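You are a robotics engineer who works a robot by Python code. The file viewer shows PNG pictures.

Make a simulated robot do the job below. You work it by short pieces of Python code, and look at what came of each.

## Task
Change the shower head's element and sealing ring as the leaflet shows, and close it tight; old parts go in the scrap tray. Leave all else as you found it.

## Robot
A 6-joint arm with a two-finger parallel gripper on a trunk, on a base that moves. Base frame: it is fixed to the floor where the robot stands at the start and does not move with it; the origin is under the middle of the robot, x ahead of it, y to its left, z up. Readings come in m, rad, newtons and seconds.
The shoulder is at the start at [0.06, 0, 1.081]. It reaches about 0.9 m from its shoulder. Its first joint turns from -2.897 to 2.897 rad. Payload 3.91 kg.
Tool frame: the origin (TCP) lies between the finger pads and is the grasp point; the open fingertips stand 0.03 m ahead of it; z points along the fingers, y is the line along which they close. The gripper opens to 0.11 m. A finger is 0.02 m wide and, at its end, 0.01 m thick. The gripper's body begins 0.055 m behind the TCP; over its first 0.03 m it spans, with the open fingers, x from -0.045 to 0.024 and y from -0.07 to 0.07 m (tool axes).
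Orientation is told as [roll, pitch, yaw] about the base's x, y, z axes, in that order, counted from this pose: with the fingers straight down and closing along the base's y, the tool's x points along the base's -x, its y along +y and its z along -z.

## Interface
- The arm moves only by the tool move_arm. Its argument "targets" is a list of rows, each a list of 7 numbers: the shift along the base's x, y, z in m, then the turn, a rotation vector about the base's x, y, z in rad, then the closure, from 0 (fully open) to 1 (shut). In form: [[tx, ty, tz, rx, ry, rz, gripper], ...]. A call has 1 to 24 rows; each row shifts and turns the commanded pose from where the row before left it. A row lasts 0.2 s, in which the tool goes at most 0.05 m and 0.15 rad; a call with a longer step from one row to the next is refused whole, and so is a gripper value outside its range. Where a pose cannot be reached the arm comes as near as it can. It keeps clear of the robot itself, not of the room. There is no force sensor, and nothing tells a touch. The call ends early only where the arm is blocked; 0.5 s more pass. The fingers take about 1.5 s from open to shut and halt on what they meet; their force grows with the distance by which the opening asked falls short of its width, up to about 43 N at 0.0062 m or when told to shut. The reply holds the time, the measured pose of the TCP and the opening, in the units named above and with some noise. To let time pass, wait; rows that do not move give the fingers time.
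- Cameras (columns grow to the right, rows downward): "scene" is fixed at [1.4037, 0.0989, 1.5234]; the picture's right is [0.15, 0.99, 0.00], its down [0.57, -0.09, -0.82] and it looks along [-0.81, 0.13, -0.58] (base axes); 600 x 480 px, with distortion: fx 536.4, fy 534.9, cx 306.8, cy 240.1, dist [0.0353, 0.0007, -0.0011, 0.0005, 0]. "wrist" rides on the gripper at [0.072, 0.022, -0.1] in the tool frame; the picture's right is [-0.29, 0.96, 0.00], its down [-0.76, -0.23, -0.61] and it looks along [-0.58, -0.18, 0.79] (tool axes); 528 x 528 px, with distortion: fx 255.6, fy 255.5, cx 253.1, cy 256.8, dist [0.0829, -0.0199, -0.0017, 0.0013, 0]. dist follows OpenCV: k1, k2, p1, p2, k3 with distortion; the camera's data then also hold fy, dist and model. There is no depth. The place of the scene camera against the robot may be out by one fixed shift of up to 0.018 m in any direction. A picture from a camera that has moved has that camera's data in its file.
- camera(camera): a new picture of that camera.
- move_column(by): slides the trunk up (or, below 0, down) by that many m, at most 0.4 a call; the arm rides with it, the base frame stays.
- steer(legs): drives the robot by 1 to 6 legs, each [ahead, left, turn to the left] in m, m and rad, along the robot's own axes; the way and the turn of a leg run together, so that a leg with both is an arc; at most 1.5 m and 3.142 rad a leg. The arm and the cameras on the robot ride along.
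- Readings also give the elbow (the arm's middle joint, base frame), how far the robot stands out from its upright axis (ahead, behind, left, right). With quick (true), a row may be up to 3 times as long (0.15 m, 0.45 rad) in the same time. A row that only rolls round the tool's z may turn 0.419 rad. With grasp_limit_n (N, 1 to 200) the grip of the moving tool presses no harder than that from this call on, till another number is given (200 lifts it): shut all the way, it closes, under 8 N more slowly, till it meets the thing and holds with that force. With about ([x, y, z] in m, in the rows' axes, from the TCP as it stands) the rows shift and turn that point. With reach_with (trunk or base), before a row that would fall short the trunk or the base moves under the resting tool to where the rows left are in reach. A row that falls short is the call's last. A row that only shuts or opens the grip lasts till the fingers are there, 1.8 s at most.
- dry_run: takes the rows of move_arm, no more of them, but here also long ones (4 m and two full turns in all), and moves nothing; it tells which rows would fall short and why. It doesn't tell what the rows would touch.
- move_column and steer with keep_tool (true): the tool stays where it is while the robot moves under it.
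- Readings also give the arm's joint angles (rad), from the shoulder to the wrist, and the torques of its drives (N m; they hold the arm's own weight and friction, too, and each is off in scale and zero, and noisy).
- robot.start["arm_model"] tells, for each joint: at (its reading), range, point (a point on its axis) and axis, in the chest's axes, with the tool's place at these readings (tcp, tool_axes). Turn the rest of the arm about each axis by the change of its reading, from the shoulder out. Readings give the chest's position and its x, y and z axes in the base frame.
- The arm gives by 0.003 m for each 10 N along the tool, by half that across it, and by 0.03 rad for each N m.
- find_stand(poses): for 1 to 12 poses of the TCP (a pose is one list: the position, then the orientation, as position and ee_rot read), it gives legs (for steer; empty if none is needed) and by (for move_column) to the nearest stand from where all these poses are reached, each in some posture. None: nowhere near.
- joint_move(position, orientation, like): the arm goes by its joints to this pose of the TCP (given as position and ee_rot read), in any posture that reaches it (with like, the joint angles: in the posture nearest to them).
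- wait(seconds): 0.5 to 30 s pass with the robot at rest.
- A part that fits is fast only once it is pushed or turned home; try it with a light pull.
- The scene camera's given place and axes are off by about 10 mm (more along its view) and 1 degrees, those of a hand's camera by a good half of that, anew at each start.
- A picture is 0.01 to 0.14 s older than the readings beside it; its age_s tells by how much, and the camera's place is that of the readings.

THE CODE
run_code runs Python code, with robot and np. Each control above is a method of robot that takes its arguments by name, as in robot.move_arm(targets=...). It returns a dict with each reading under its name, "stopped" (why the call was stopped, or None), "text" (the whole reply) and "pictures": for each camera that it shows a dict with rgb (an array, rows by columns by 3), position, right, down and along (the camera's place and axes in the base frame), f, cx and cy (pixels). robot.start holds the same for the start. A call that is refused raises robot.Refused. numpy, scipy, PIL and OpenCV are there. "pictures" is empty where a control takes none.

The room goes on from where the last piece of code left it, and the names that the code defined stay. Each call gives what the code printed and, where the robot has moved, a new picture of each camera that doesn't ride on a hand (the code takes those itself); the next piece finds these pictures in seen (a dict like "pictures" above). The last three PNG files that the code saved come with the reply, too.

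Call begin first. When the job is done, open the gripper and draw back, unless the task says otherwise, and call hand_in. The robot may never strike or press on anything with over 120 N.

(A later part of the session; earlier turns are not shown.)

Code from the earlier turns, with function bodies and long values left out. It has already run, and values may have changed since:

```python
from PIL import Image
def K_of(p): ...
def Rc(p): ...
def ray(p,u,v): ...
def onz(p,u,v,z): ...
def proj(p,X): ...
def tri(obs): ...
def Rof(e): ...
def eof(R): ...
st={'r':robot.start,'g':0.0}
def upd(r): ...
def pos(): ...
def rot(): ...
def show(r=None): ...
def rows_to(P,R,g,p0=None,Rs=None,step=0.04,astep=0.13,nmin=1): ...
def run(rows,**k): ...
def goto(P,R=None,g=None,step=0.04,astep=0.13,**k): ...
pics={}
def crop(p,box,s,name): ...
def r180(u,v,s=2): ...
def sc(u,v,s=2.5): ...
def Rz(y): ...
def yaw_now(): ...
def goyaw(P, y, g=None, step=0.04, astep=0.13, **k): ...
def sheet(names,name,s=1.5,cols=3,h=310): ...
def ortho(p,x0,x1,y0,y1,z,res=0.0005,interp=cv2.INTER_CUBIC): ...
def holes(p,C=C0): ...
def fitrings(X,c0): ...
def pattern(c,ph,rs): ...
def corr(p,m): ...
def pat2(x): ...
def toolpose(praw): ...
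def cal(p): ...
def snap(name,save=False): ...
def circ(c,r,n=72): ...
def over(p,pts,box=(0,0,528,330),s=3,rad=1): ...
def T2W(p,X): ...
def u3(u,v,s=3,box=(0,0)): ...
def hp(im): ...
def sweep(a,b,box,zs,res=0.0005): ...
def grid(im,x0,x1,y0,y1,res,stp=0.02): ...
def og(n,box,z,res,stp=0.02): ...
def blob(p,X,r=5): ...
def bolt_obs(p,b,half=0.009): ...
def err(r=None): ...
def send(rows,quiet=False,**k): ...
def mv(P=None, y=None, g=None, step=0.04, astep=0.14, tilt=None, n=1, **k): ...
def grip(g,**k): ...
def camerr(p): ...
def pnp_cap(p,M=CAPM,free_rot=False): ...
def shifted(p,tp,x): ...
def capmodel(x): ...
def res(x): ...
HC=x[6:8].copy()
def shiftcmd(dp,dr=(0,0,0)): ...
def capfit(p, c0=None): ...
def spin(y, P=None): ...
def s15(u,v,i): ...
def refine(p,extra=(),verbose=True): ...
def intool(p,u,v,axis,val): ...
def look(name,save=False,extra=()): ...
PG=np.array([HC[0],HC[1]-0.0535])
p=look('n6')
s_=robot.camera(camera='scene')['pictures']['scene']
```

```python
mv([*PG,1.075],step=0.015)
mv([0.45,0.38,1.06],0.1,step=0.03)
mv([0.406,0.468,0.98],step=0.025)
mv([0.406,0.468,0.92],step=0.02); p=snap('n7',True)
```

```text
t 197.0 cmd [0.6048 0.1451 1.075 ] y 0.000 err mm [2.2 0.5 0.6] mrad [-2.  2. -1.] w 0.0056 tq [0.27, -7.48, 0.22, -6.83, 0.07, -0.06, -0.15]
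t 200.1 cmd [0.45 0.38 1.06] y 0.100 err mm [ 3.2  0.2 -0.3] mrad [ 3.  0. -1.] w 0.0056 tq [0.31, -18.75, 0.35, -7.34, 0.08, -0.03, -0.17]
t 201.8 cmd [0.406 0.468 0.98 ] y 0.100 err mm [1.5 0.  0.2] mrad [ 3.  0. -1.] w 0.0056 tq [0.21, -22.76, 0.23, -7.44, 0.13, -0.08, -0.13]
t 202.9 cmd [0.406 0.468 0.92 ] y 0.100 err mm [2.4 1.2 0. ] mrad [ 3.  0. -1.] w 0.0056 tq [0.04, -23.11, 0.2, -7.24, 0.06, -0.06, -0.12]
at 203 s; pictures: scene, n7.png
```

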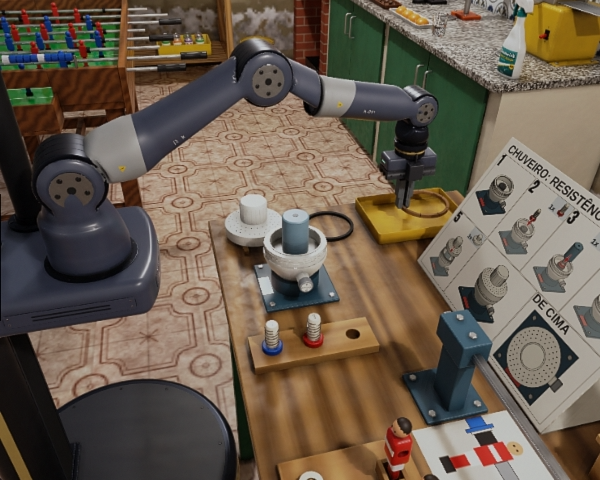

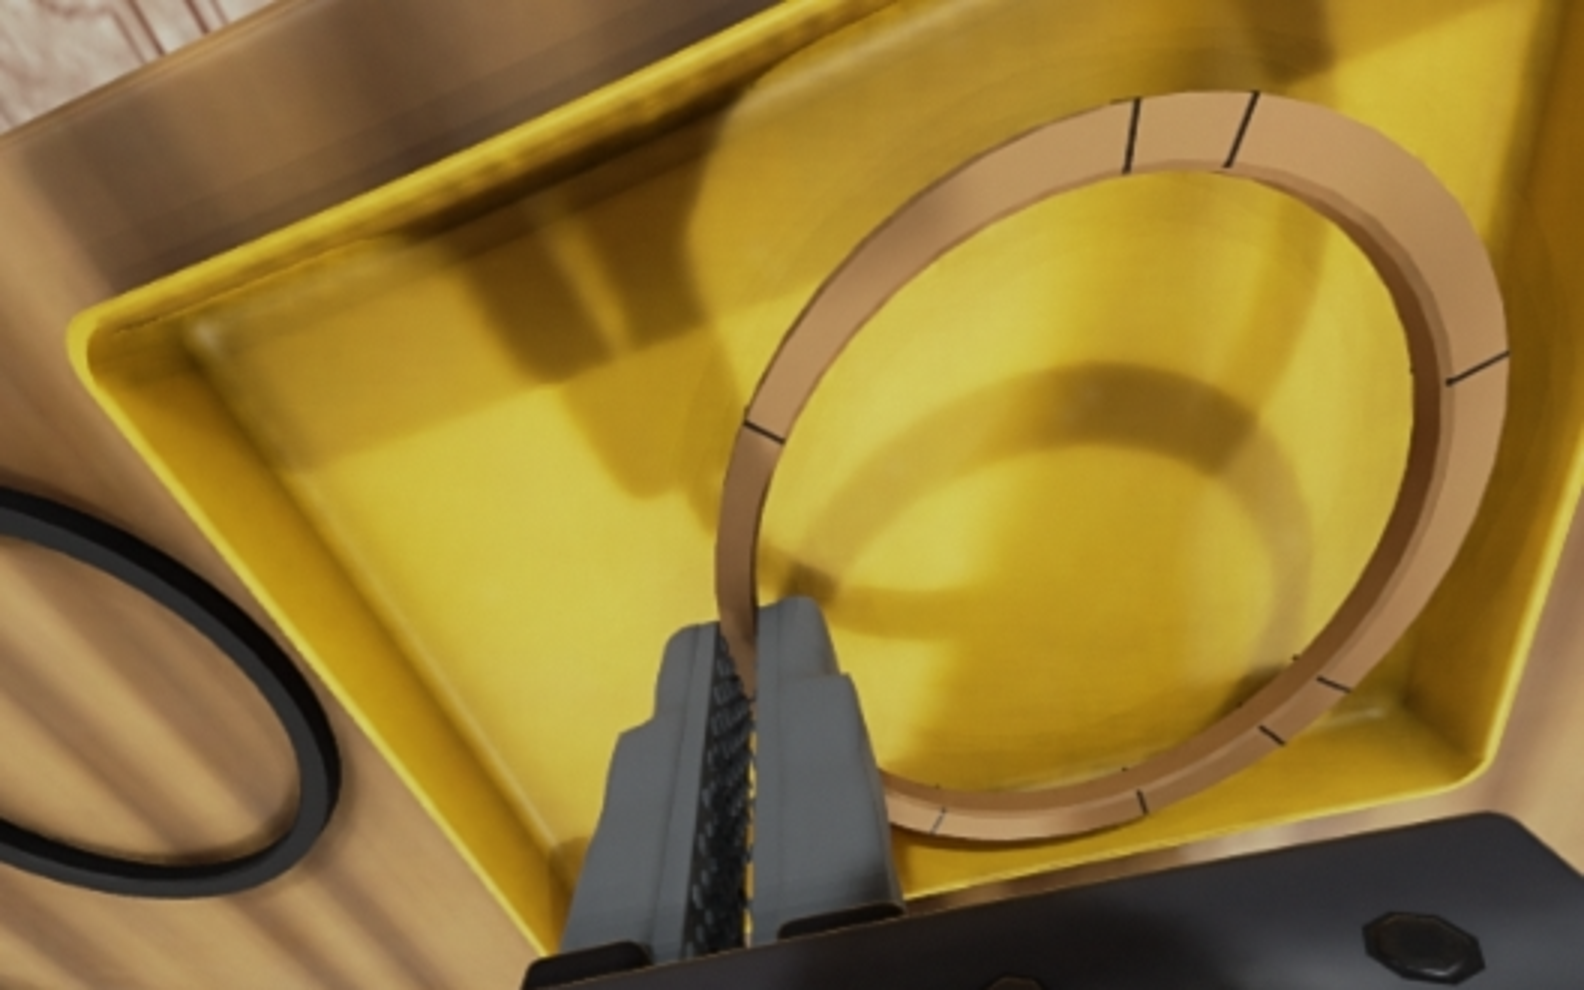

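```python
PT=[0.404,0.468]
mv([*PT,0.893],step=0.01)
for z in (0.890,0.888,0.886,0.884):
    mv([*PT,z])
    if err()[2]>0.002: break
grip(0.8); mv([*PT,0.98],step=0.02); p=snap('n8',True)
```

```text
t 203.8 cmd [0.404 0.468 0.893] y 0.100 err mm [ 1.9  0.7 -1.5] mrad [ 3.  0. -1.] w 0.0056 tq [-0.08, -23.52, 0.28, -7.18, 0.04, -0.1, -0.09]
t 204.5 cmd [0.404 0.468 0.89 ] y 0.100 err mm [ 1.8 -0.1  0.8] mrad [ 3.  0. -1.] w 0.0056 tq [0.22, -23.42, 0.26, -7.15, 0.05, -0.09, -0.12]
t 205.0 cmd [0.404 0.468 0.888] y 0.100 err mm [2.2 0.1 0.1] mrad [ 3.  0. -1.] w 0.0056 tq [-0.11, -23.07, 0.16, -7.68, -0.01, -0.01, -0.09]
t 205.6 cmd [0.404 0.468 0.886] y 0.100 err mm [0.6 1.1 2.3] mrad [ 3.  0. -1.] w 0.0056 tq [0.89, -21.45, 0.22, -7.15, -0.05, -0.29, -0.13]
t 206.1 cmd [0.404 0.468 0.886] y 0.100 err mm [ 1.8  0.4 -0.4] mrad [ 1.  0. -1.] w 0.0216 tq [0.0, -23.19, 0.2, -6.96, 0.04, -0.09, -0.12]
t 207.5 cmd [0.404 0.468 0.98 ] y 0.100 err mm [1.8 1.4 0.4] mrad [ 1.  0. -1.] w 0.0216 tq [0.78, -22.6, 0.27, -7.39, 0.04, -0.05, -0.15]
at 208 s; pictures: scene, n8.png
```

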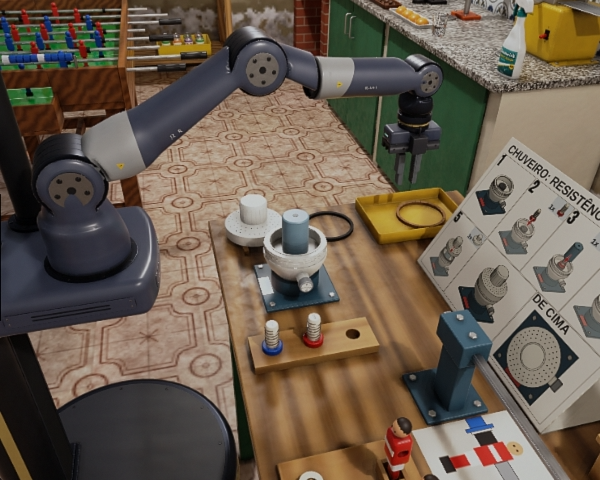

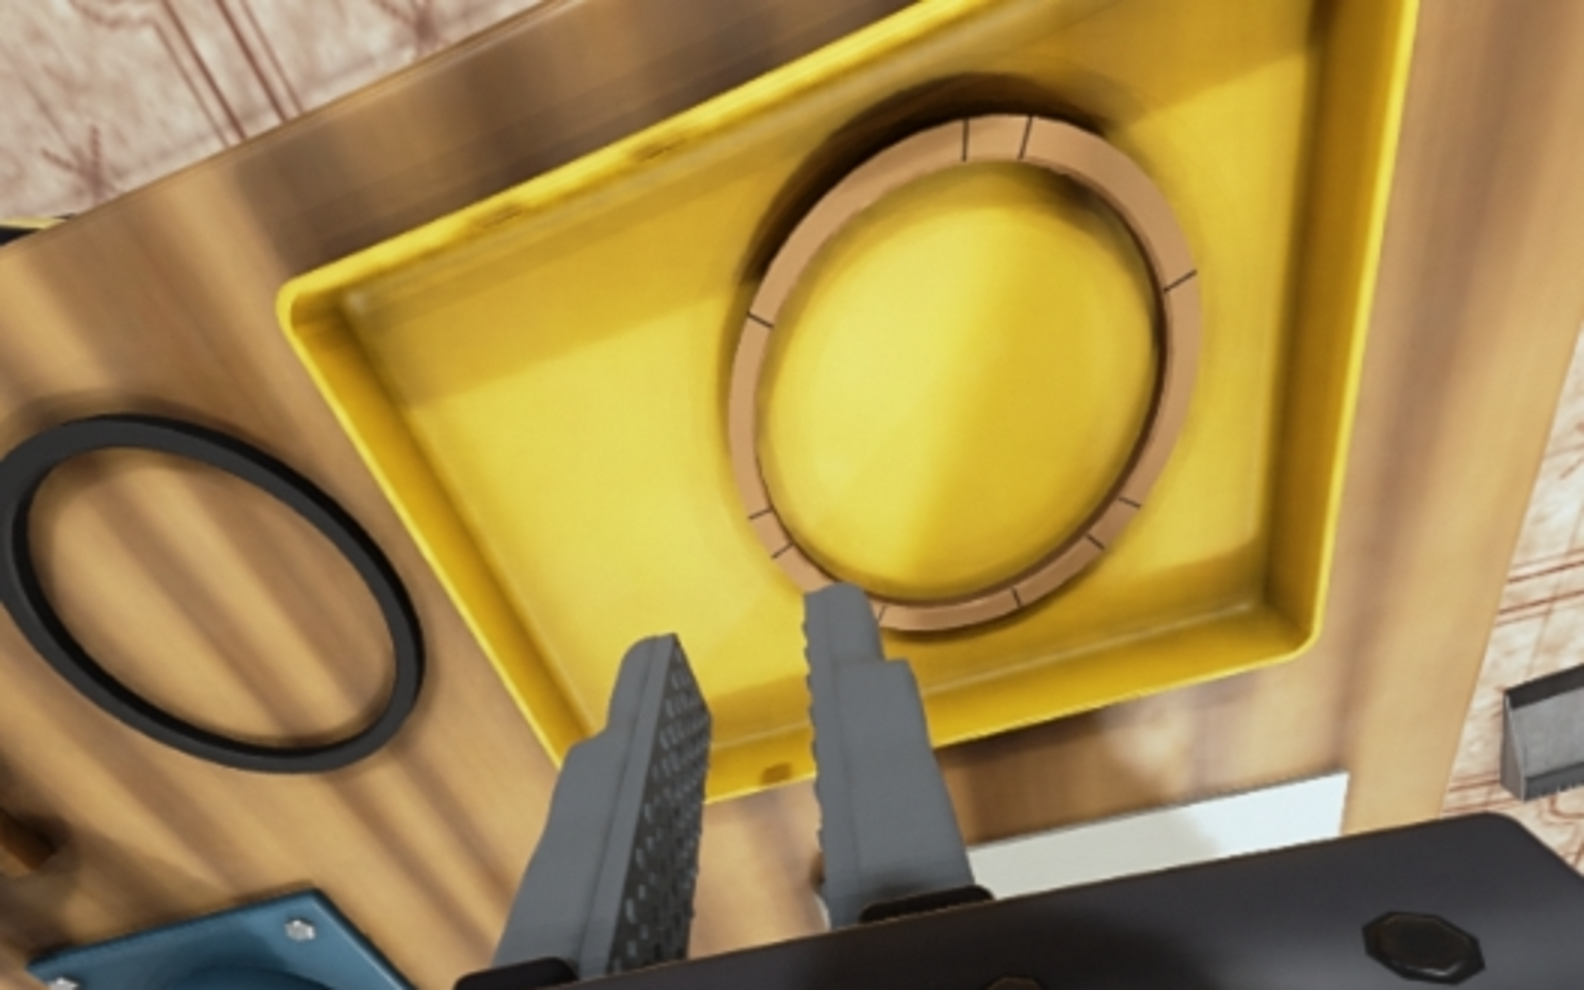

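```python
mv([0.45,0.38,1.08],0.8,g=0.2)
mv([*HC,1.07],1.676); p=look('s0')
mv([*HC,1.03],step=0.02); p=look('s1')
d=camerr(p)[:3]/1000; shiftcmd(d*0.7)
mv([*HC,1.002],step=0.015); p=look('s2')
Image.fromarray(over(pics['s1'],[circ([*HC,0.9565],0.0575),circ([*HC,0.9565],0.0505),circ([*HC,0.9565],0.047)],box=(120,30,400,300),s=5)).save('a.png')
```

```text
t 209.0 cmd [0.45 0.38 1.08] y 0.800 err mm [0.1 1.6 0.5] mrad [4. 4. 4.] w 0.0884 tq [0.36, -18.07, 0.18, -7.85, 0.01, 0.08, -0.07]
t 211.4 cmd [0.6048 0.1986 1.07  ] y 1.676 err mm [ 0.5 -1.6  1.7] mrad [-1.  2. -3.] w 0.0884 tq [-0.33, -9.81, 0.22, -7.15, 0.03, -0.03, -0.06]
   true-cmd [ 0.5 -1.5  0.9 -0.3  1.7 -1.5] tp [0.6053 0.1971 1.0709]
t 212.1 cmd [0.6048 0.1986 1.03  ] y 1.676 err mm [1.8 1.8 0.4] mrad [-2.  2. -3.] w 0.0884 tq [0.09, -11.26, 0.19, -6.18, 0.04, 0.0, -0.11]
   true-cmd [ 1.3  1.5  1.  -3.   2.6 -4. ] tp [0.6061 0.2001 1.031 ]
t 212.9 cmd [0.6048 0.1986 1.002 ] y 1.676 err mm [ 1.4  0.9 -0.1] mrad [-2.  2. -3.] w 0.0884 tq [0.14, -11.82, 0.31, -5.68, 0.03, 0.02, -0.13]
   true-cmd [ 1.7  1.  -1.1 -1.1  2.4 -3.7] tp [0.6065 0.1996 1.0009]
at 213 s; pictures: scene, a.png
```

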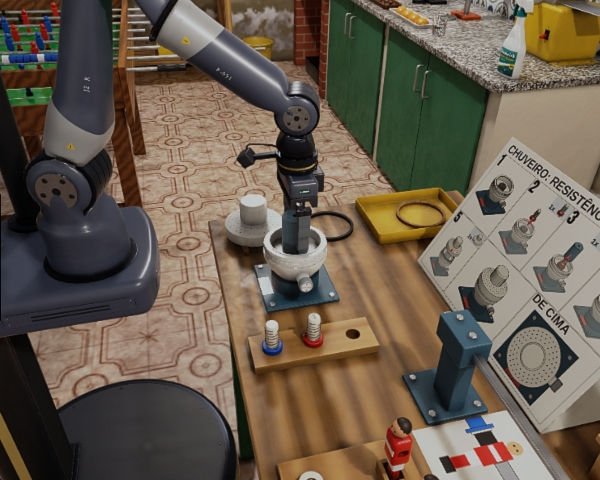

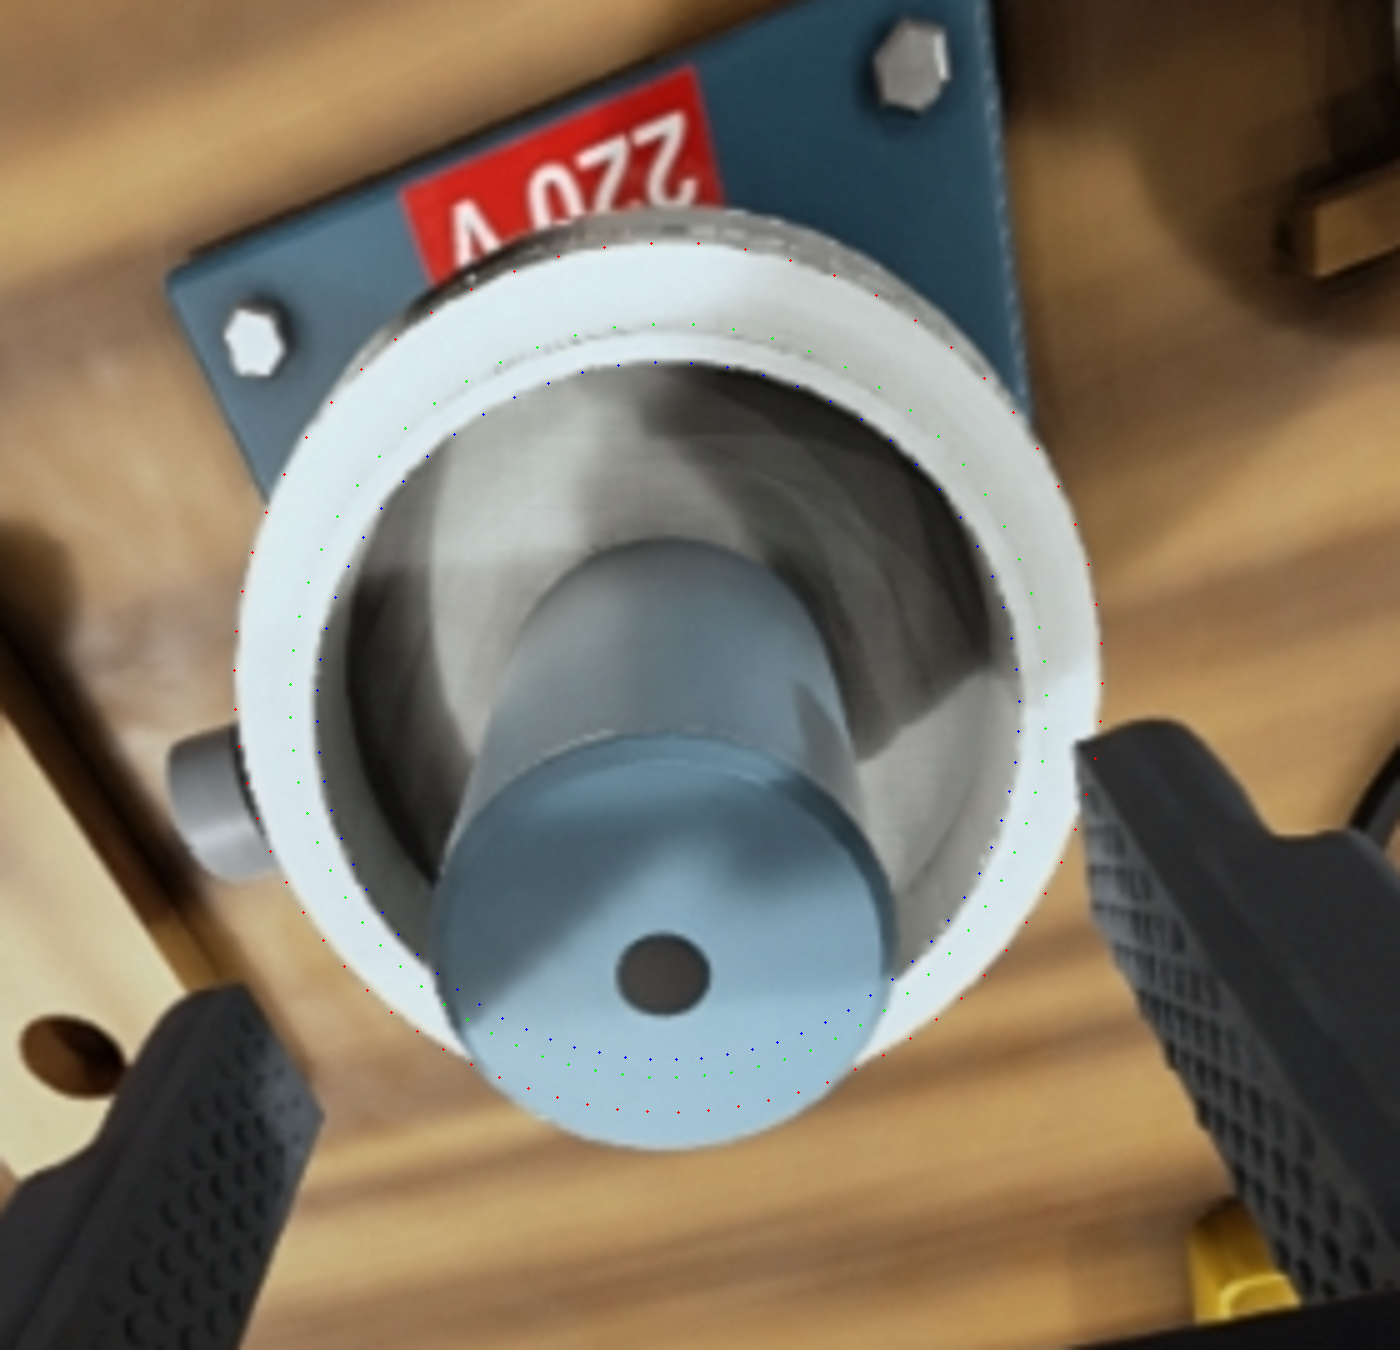

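```python
shiftcmd([0.0012,0.0008,0]); mv([*HC,1.002]); grip(1.0); p=look('s3')
for dz in (0.002,0.004,0.006,0.008):
    mv([*HC,1.002+dz])
    if err()[2]<-0.005: break
p=look('s4'); sheet(['s3','s4'],'a',cols=2)
```

```text
t 213.6 cmd [0.6048 0.1986 1.002 ] y 1.676 err mm [-1.  -0.   1.6] mrad [-1.  2. -3.] w 0.0884 tq [-0.24, -11.72, 0.21, -5.67, 0.05, -0.05, -0.05]
t 215.0 cmd [0.6048 0.1986 1.002 ] y 1.676 err mm [-1.   0.4  1.7] mrad [-1. -0.  1.] w 0.048 tq [0.68, -11.17, 0.25, -5.97, -0.02, -0.02, -0.18]
   true-cmd [-0.4  0.4 -0.7 -2.5 -0.1 -1.7] tp [0.6044 0.199  1.0013]
t 215.5 cmd [0.6048 0.1986 1.004 ] y 1.676 err mm [ 0.  -0.3  0.6] mrad [0. 0. 1.] w 0.048 tq [0.03, -11.27, 0.29, -6.14, 0.06, 0.09, -0.13]
t 216.0 cmd [0.6048 0.1986 1.006 ] y 1.676 err mm [-0.5 -0.1 -0.1] mrad [-1. -0.  1.] w 0.048 tq [0.01, -11.57, 0.2, -6.18, 0.08, 0.05, -0.13]
t 216.6 cmd [0.6048 0.1986 1.008 ] y 1.676 err mm [-1.5  0.5  0.3] mrad [-4. -4. -4.] w 0.048 tq [-1.52, -11.05, 0.25, -5.86, 0.52, -0.15, -0.07]
t 217.3 cmd [0.6048 0.1986 1.01  ] y 1.676 err mm [-0.6 -0.2  0.4] mrad [-4. -2. -2.] w 0.048 tq [-0.58, -11.69, 0.29, -6.68, 0.34, 0.01, -0.14]
   true-cmd [-0.9  0.2 -1.1 -3.  -2.3 -2.3] tp [0.6038 0.1989 1.0089]
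at 217 s; pictures: scene, a.png
```

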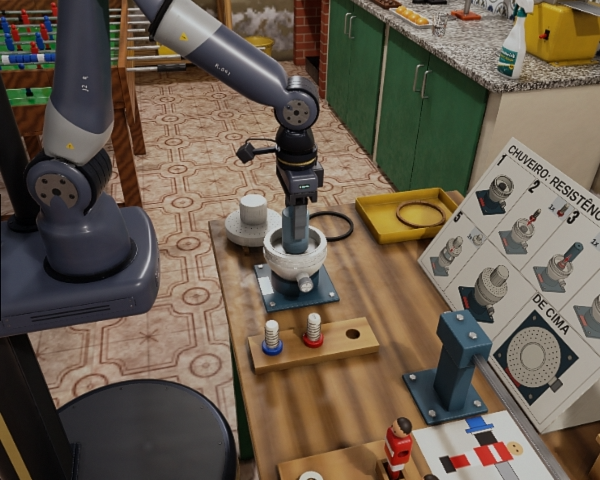

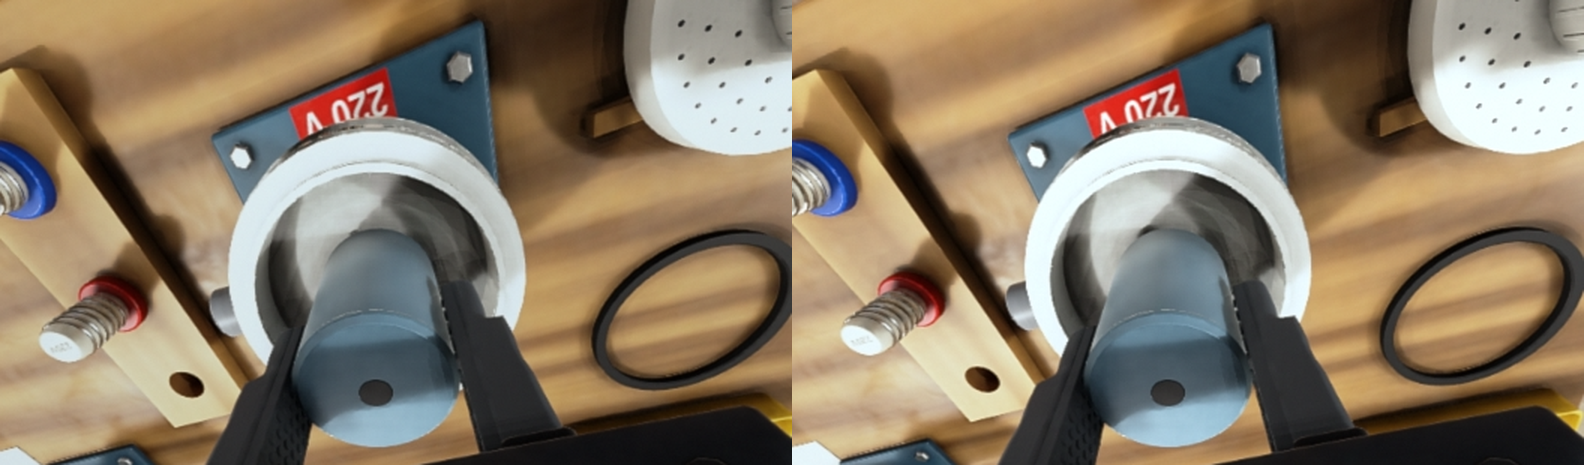

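```python
mv([*HC,1.04],step=0.008); mv([*HC,1.115],step=0.012)
p=look('s5',True)
s_=robot.camera(camera='scene')['pictures']['scene']; crop(s_,(240,130,360,320),5,'b')
```

```text
t 218.5 cmd [0.6048 0.1986 1.04  ] y 1.676 err mm [-0.2 -0.9  0.3] mrad [-2.  1. -1.] w 0.048 tq [0.37, -10.29, 0.35, -6.78, 0.05, 0.11, -0.17]
t 220.2 cmd [0.6048 0.1986 1.115 ] y 1.676 err mm [-1.1 -0.8 -0.4] mrad [-2.  1. -1.] w 0.048 tq [-0.14, -9.54, 0.4, -7.49, 0.02, 0.04, -0.09]
   true-cmd [-1.2 -0.3 -1.4 -1.6 -0.3 -0.6] tp [0.6035 0.1983 1.1136]
at 220 s; pictures: scene, s5.png, b.png
```

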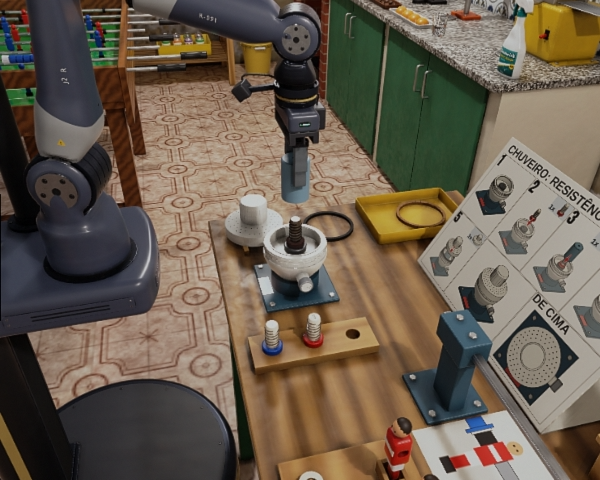

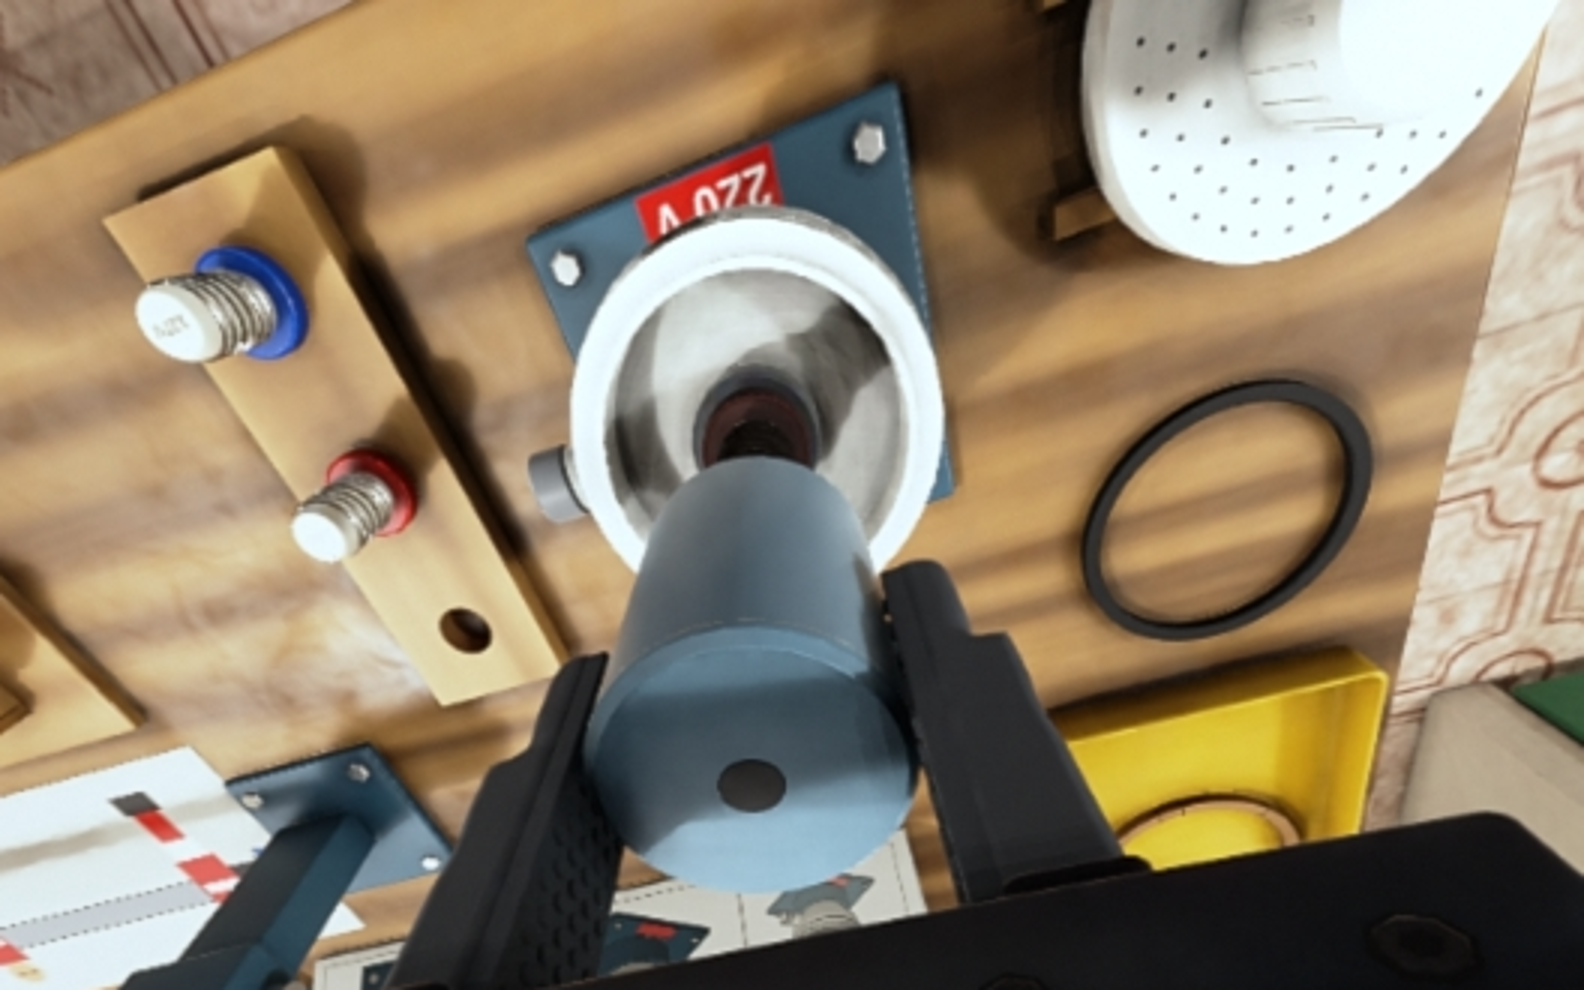

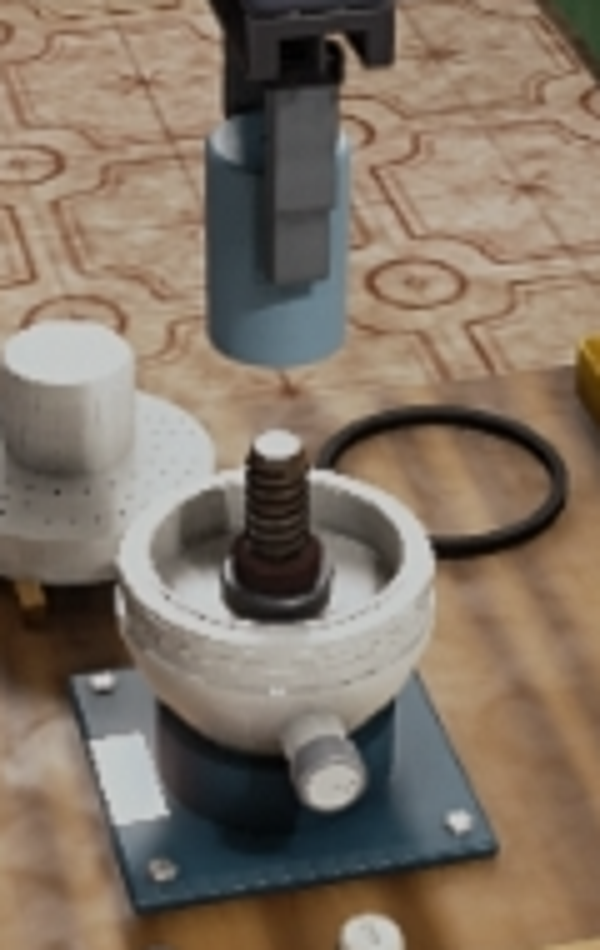

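```python
SL=np.array([0.62,0.362])
mv([*SL,1.115]); mv([*SL,0.97],step=0.03); mv([*SL,0.935],step=0.012)
for z in np.arange(0.929,0.905,-0.002):
    mv([*SL,z])
    if err()[2]>0.0022 and st['r']['joint torques'][1]>-16.5: break
p=snap('s6',True)
```

```text
t 222.1 cmd [0.62  0.362 1.115] y 1.676 err mm [-0.8 -1.2 -1.4] mrad [-4.  1. -1.] w 0.048 tq [0.14, -17.49, 0.35, -7.47, 0.02, 0.03, -0.1]
t 223.6 cmd [0.62  0.362 0.97 ] y 1.676 err mm [ 0.3 -0.9 -1.3] mrad [-2.  1. -1.] w 0.048 tq [-0.26, -17.64, 0.29, -6.97, 0.03, -0.02, -0.08]
t 224.6 cmd [0.62  0.362 0.935] y 1.676 err mm [ 0.  -1.2 -0.6] mrad [-4.  1. -1.] w 0.048 tq [0.09, -18.93, 0.28, -6.09, 0.06, -0.05, -0.13]
t 225.2 cmd [0.62  0.362 0.929] y 1.676 err mm [-0.3 -1.5 -1.7] mrad [-4.  1. -1.] w 0.048 tq [-0.39, -19.09, 0.21, -5.96, 0.01, -0.04, -0.05]
t 225.8 cmd [0.62  0.362 0.927] y 1.676 err mm [ 0.2 -1.4 -0.6] mrad [-4.  1. -1.] w 0.048 tq [-0.22, -18.33, 0.22, -6.3, 0.02, -0.04, -0.08]
t 226.3 cmd [0.62  0.362 0.925] y 1.676 err mm [-0.7 -1.9 -0.2] mrad [-4.  1. -1.] w 0.048 tq [-0.13, -18.44, 0.25, -6.06, 0.02, -0.01, -0.09]
t 227.0 cmd [0.62  0.362 0.923] y 1.676 err mm [ 0.9 -0.4 -0.9] mrad [-4.  1. -1.] w 0.048 tq [0.16, -18.65, 0.34, -6.2, 0.03, -0.01, -0.14]
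t 227.5 cmd [0.62  0.362 0.921] y 1.676 err mm [-0.7 -0.2  0. ] mrad [-4.  1. -1.] w 0.048 tq [-0.15, -18.65, 0.24, -5.99, 0.03, 0.0, -0.09]
t 228.1 cmd [0.62  0.362 0.919] y 1.676 err mm [-1.1 -0.7 -0.3] mrad [-4.  1. -1.] w 0.048 tq [-0.08, -18.45, 0.26, -6.07, 0.02, -0.04, -0.08]
t 228.6 cmd [0.62  0.362 0.917] y 1.676 err mm [-0.7  0.1  0.8] mrad [-2.  1. -1.] w 0.048 tq [0.37, -18.44, 0.31, -5.62, 0.15, 0.03, -0.16]
t 229.0 cmd [0.62  0.362 0.915] y 1.676 err mm [-0.6  0.1  2.7] mrad [-2.  1. -1.] w 0.048 tq [-0.38, -14.95, 0.25, -4.68, 0.21, -0.03, -0.15]
at 229 s; pictures: scene, s6.png
```

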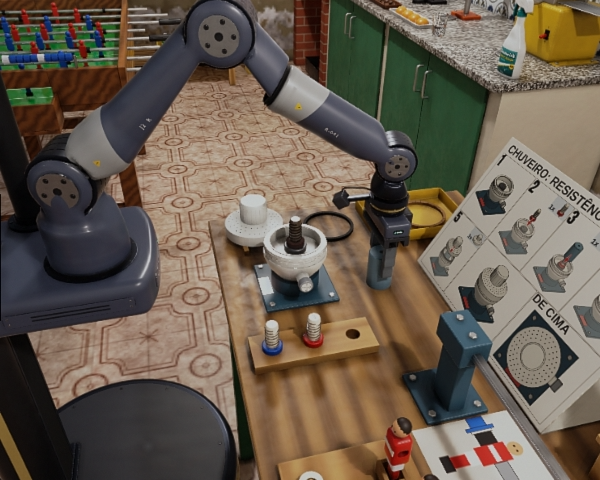

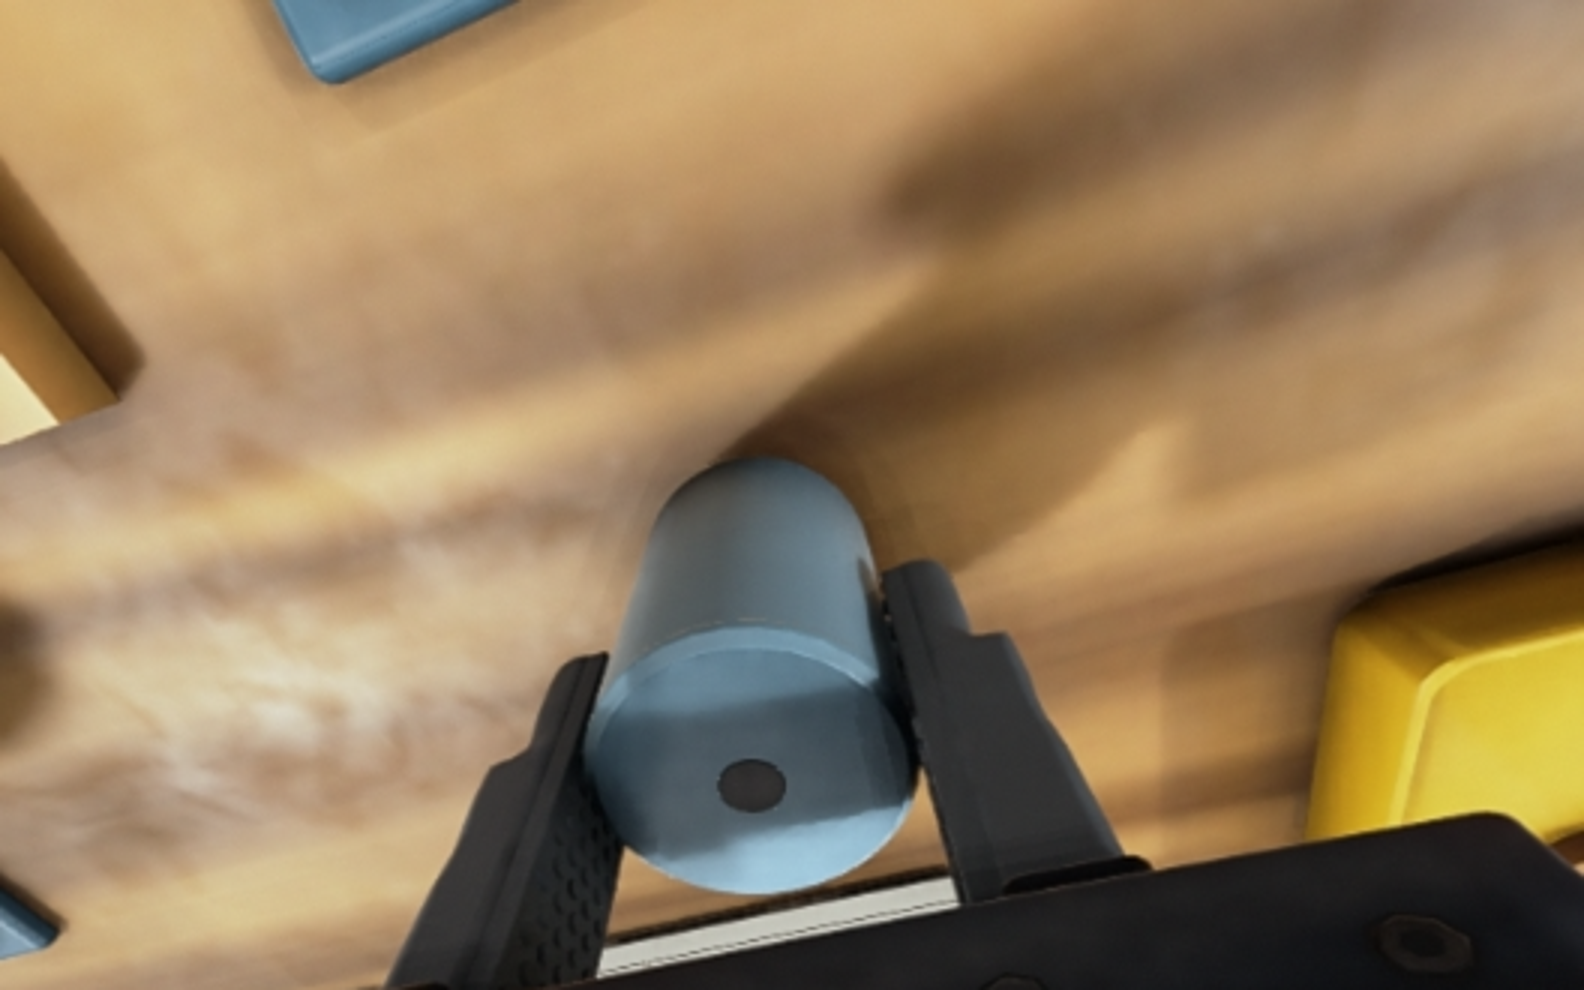

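```python
mv([*SL,0.917]); grip(0.25); mv([*SL,1.08],step=0.025)
for i,y in enumerate([1.676,3.0,0.3]):
    mv([*HC,1.045] ,y) if i else (mv([*HC,1.08]),mv([*HC,1.045]))
    p=look('e%d'%i)
def zoom(p,X,half=45,s=6):
    u,v=proj(p,X)[0]; u=int(u);v=int(v); box=(u-half,v-half,u+half,v+half); return box
Image.fromarray(np.hstack([over(pics['e%d'%i],[],zoom(pics['e%d'%i],[*HC,0.968],55),5) for i in range(3)])).save('a.png')
print([zoom(pics['e%d'%i],[*HC,0.968],55) for i in range(3)])
```

```text
t 229.4 cmd [0.62  0.362 0.917] y 1.676 err mm [-0.5  0.1  0.7] mrad [-2.  2. -1.] w 0.048 tq [0.92, -18.24, 0.29, -5.37, -0.07, 0.16, -0.13]
t 230.4 cmd [0.62  0.362 0.917] y 1.676 err mm [-1.7  0.9 -0.3] mrad [-2.  1. -1.] w 0.0822 tq [0.05, -18.77, 0.16, -6.21, 0.02, 0.06, -0.13]
t 232.2 cmd [0.62  0.362 1.08 ] y 1.676 err mm [-0.5  0.1  0.7] mrad [-2.  1. -1.] w 0.0822 tq [-0.29, -16.8, 0.34, -7.93, 0.02, 0.08, -0.08]
t 233.7 cmd [0.6048 0.1986 1.08  ] y 1.676 err mm [-2.2 -2.2  0.7] mrad [ 2.  0. -1.] w 0.0822 tq [-0.47, -9.78, 0.32, -7.08, 0.03, 0.09, -0.06]
t 234.4 cmd [0.6048 0.1986 1.045 ] y 1.676 err mm [-0.8 -2.4  2.4] mrad [-3. -0. -1.] w 0.0822 tq [0.27, -10.72, 0.28, -6.43, 0.06, 0.12, -0.11]
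   true-cmd [-1.6 -1.7  2.  -3.7  1.1 -2. ] tp [0.6032 0.1969 1.047 ]
t 236.7 cmd [0.6048 0.1986 1.045 ] y 3.000 err mm [-0.2 -0.2  0.4] mrad [-4. -6.  5.] w 0.0822 tq [-0.31, -10.06, 0.25, -6.72, -0.04, 0.06, -0.11]
   true-cmd [-1.7 -0.3  0.5 -6.  -5.9  4.4] tp [0.6031 0.1983 1.0455]
t 241.0 cmd [0.6048 0.1986 1.045 ] y 0.300 err mm [-0.9 -0.5  0.5] mrad [ 2. -0. -1.] w 0.0822 tq [-0.3, -10.95, 0.39, -6.19, 0.0, -0.06, -0.12]
   true-cmd [-1.  -0.7 -0.2  0.2 -0.5 -2.1] tp [0.6038 0.1979 1.0448]
[(195, 131, 305, 241), (195, 128, 305, 238), (197, 131, 307, 241)]
at 241 s; pictures: scene, a.png
```

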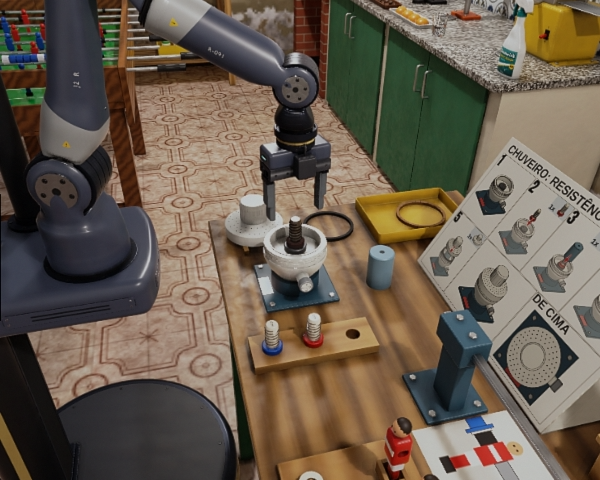

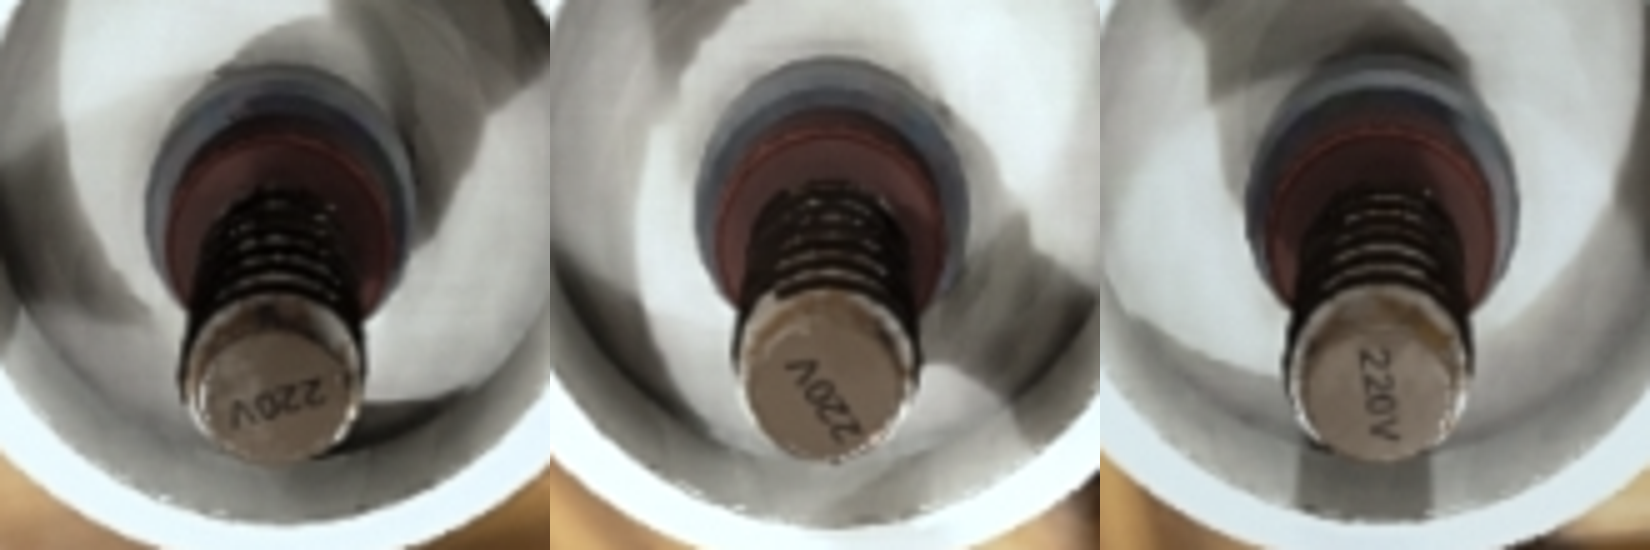

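```python
b=(HC[0]-.02,HC[0]+.01999,HC[1]-.01999,HC[1]+.02)
Image.fromarray(np.vstack([np.hstack([og('e%d'%i,b,z,0.0001,0.01) for i in range(3)]) for z in (0.996,1.0)])).save('a.png')
RED=np.array([0.7745,0.207])
mv([*HC,1.07],1.0); mv([*RED,1.05],1.676)
for i,y in enumerate([1.676,3.0,0.6]):
    mv([*RED,0.985] ,y); p=snap('f%d'%i); print(camerr(p).round(1))
sheet(['f0','f1','f2'],'b',cols=2)
```

```text
t 242.4 cmd [0.6048 0.1986 1.07  ] y 1.000 err mm [-0.7 -0.7  0.2] mrad [-6.  2.  2.] w 0.0822 tq [0.49, -9.75, 0.3, -6.93, 0.07, 0.11, -0.12]
t 244.0 cmd [0.7745 0.207  1.05  ] y 1.676 err mm [-2.2  1.7 -0.2] mrad [-1.  1.  6.] w 0.0822 tq [0.64, -13.12, 0.28, -6.93, 0.07, 0.09, -0.13]
t 244.9 cmd [0.7745 0.207  0.985 ] y 1.676 err mm [-0.5 -0.7  1.3] mrad [-0.  2.  1.] w 0.0822 tq [-0.02, -14.31, 0.26, -5.75, -0.01, 0.04, -0.09]
[-1.9 -0.5  0.7 -0.1  1.9  1.9]
t 247.2 cmd [0.7745 0.207  0.985 ] y 3.000 err mm [-2.5 -0.6  0.5] mrad [ 0. -0.  5.] w 0.0822 tq [-0.16, -13.77, 0.23, -6.33, -0.07, 0.06, -0.08]
[-1.9  0.2  0.5  0.2  0.7  4.2]
t 251.2 cmd [0.7745 0.207  0.985 ] y 0.600 err mm [-0.1 -2.7 -1.2] mrad [ 1.  3. -1.] w 0.0822 tq [0.2, -14.08, 0.2, -6.43, 0.05, 0.11, -0.16]
[-0.2 -2.8 -1.3  0.9  3.7 -2.1]
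at 251 s; pictures: scene, a.png, b.png
```

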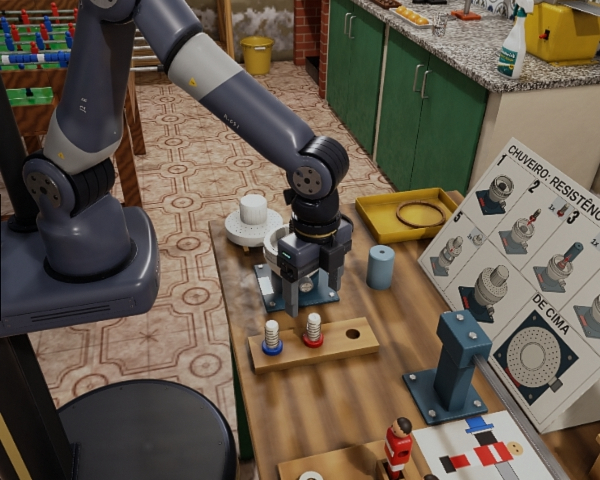

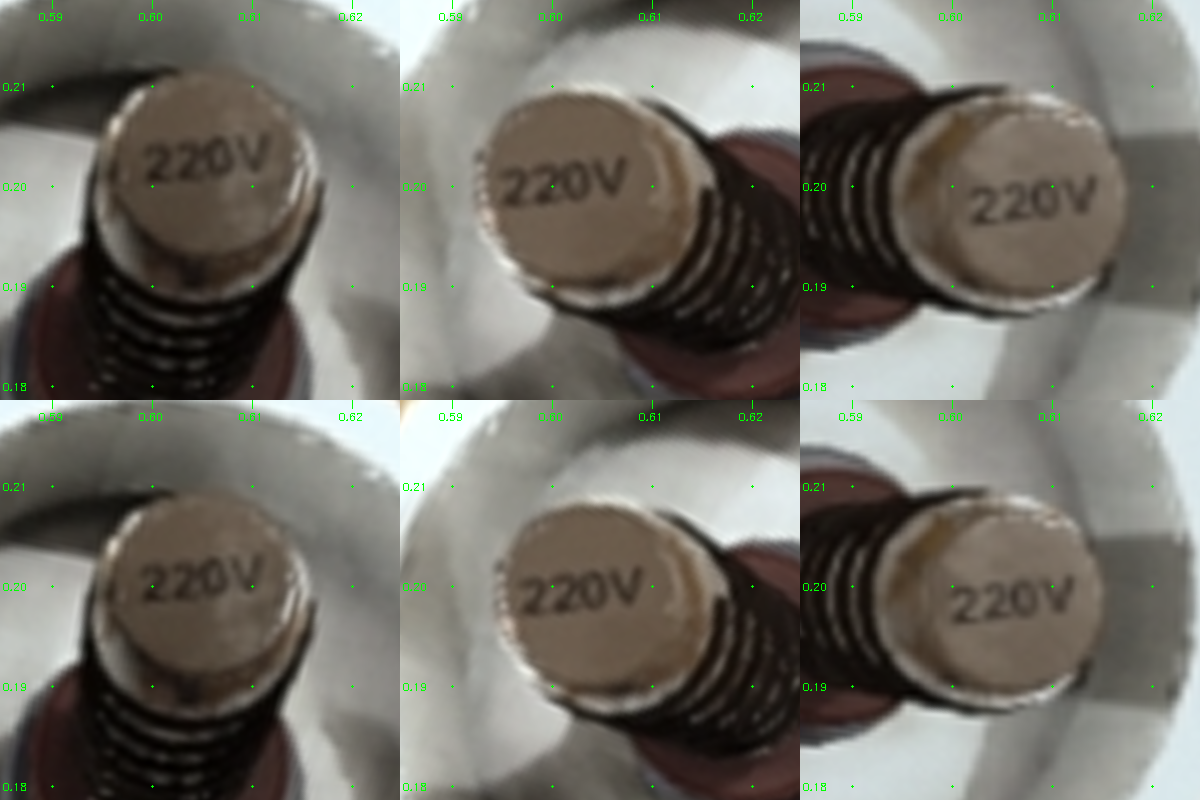

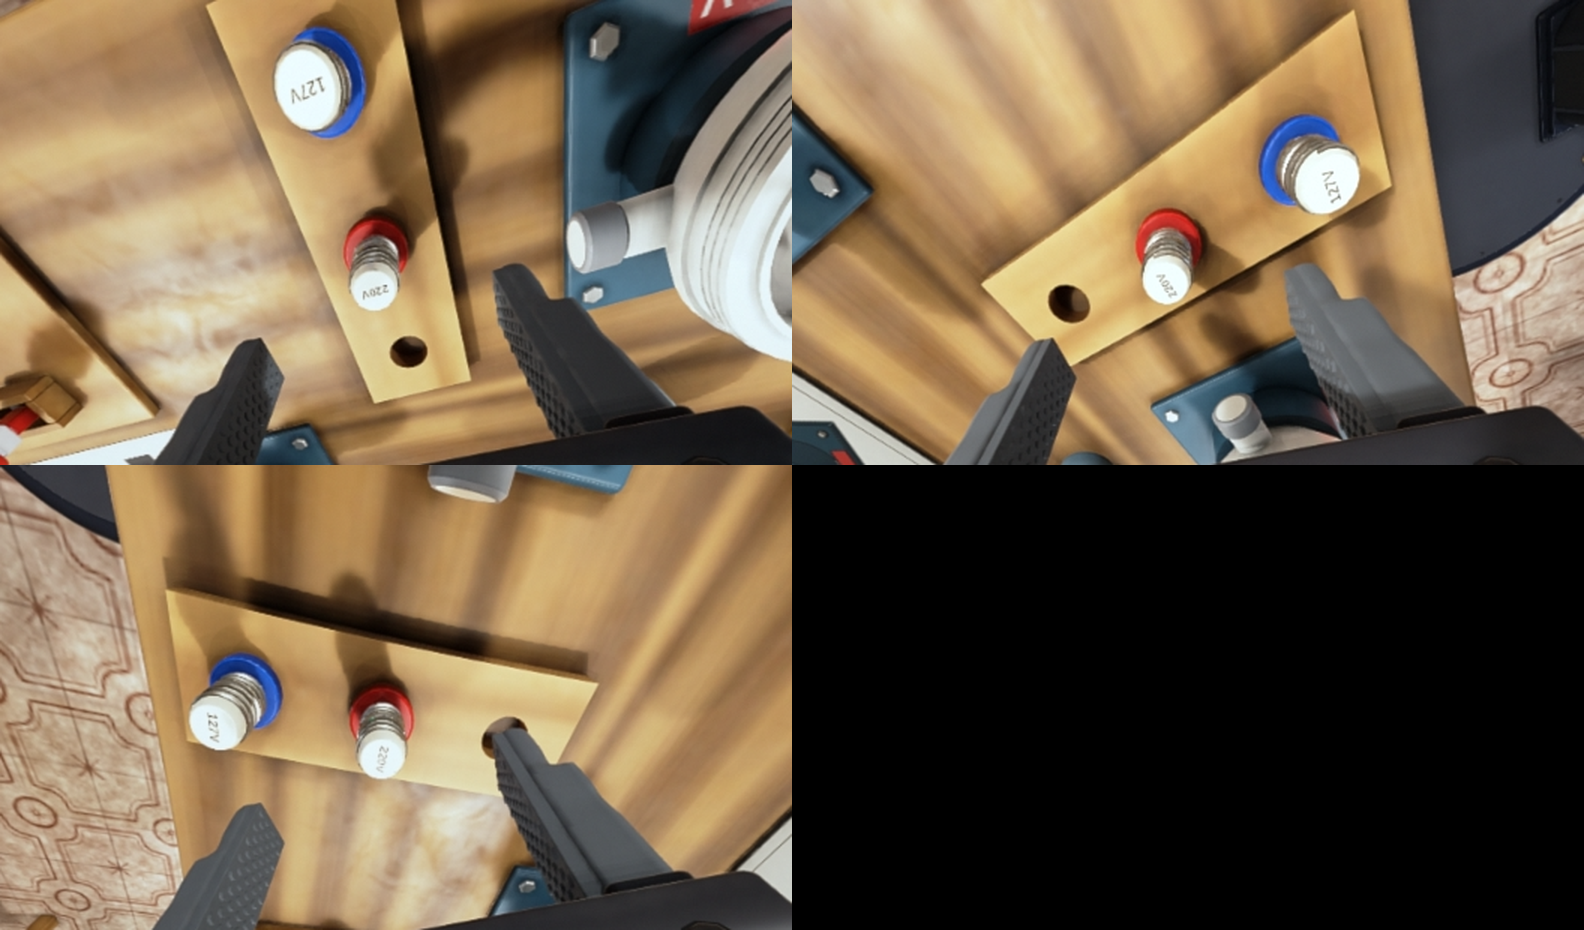

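```python
print(tri([(pics['f%d'%i],*s15(u,v,i)) for i,(u,v) in enumerate([(374.5,291.5),(1166.5,285.5),(383,759.5)])]))
b=(RED[0]-.02,RED[0]+.01999,RED[1]-.01999,RED[1]+.02)
Image.fromarray(np.vstack([np.hstack([og('f%d'%i,b,z,0.0001,0.01) for i in range(3)]) for z in (0.925,0.877)])).save('a.png')
```

```text
(array([0.7745, 0.2073, 0.9212]), [0.0004915264198153585, 0.00042021677052832604, 0.000444659114651748])
at 251 s; pictures: a.png
```

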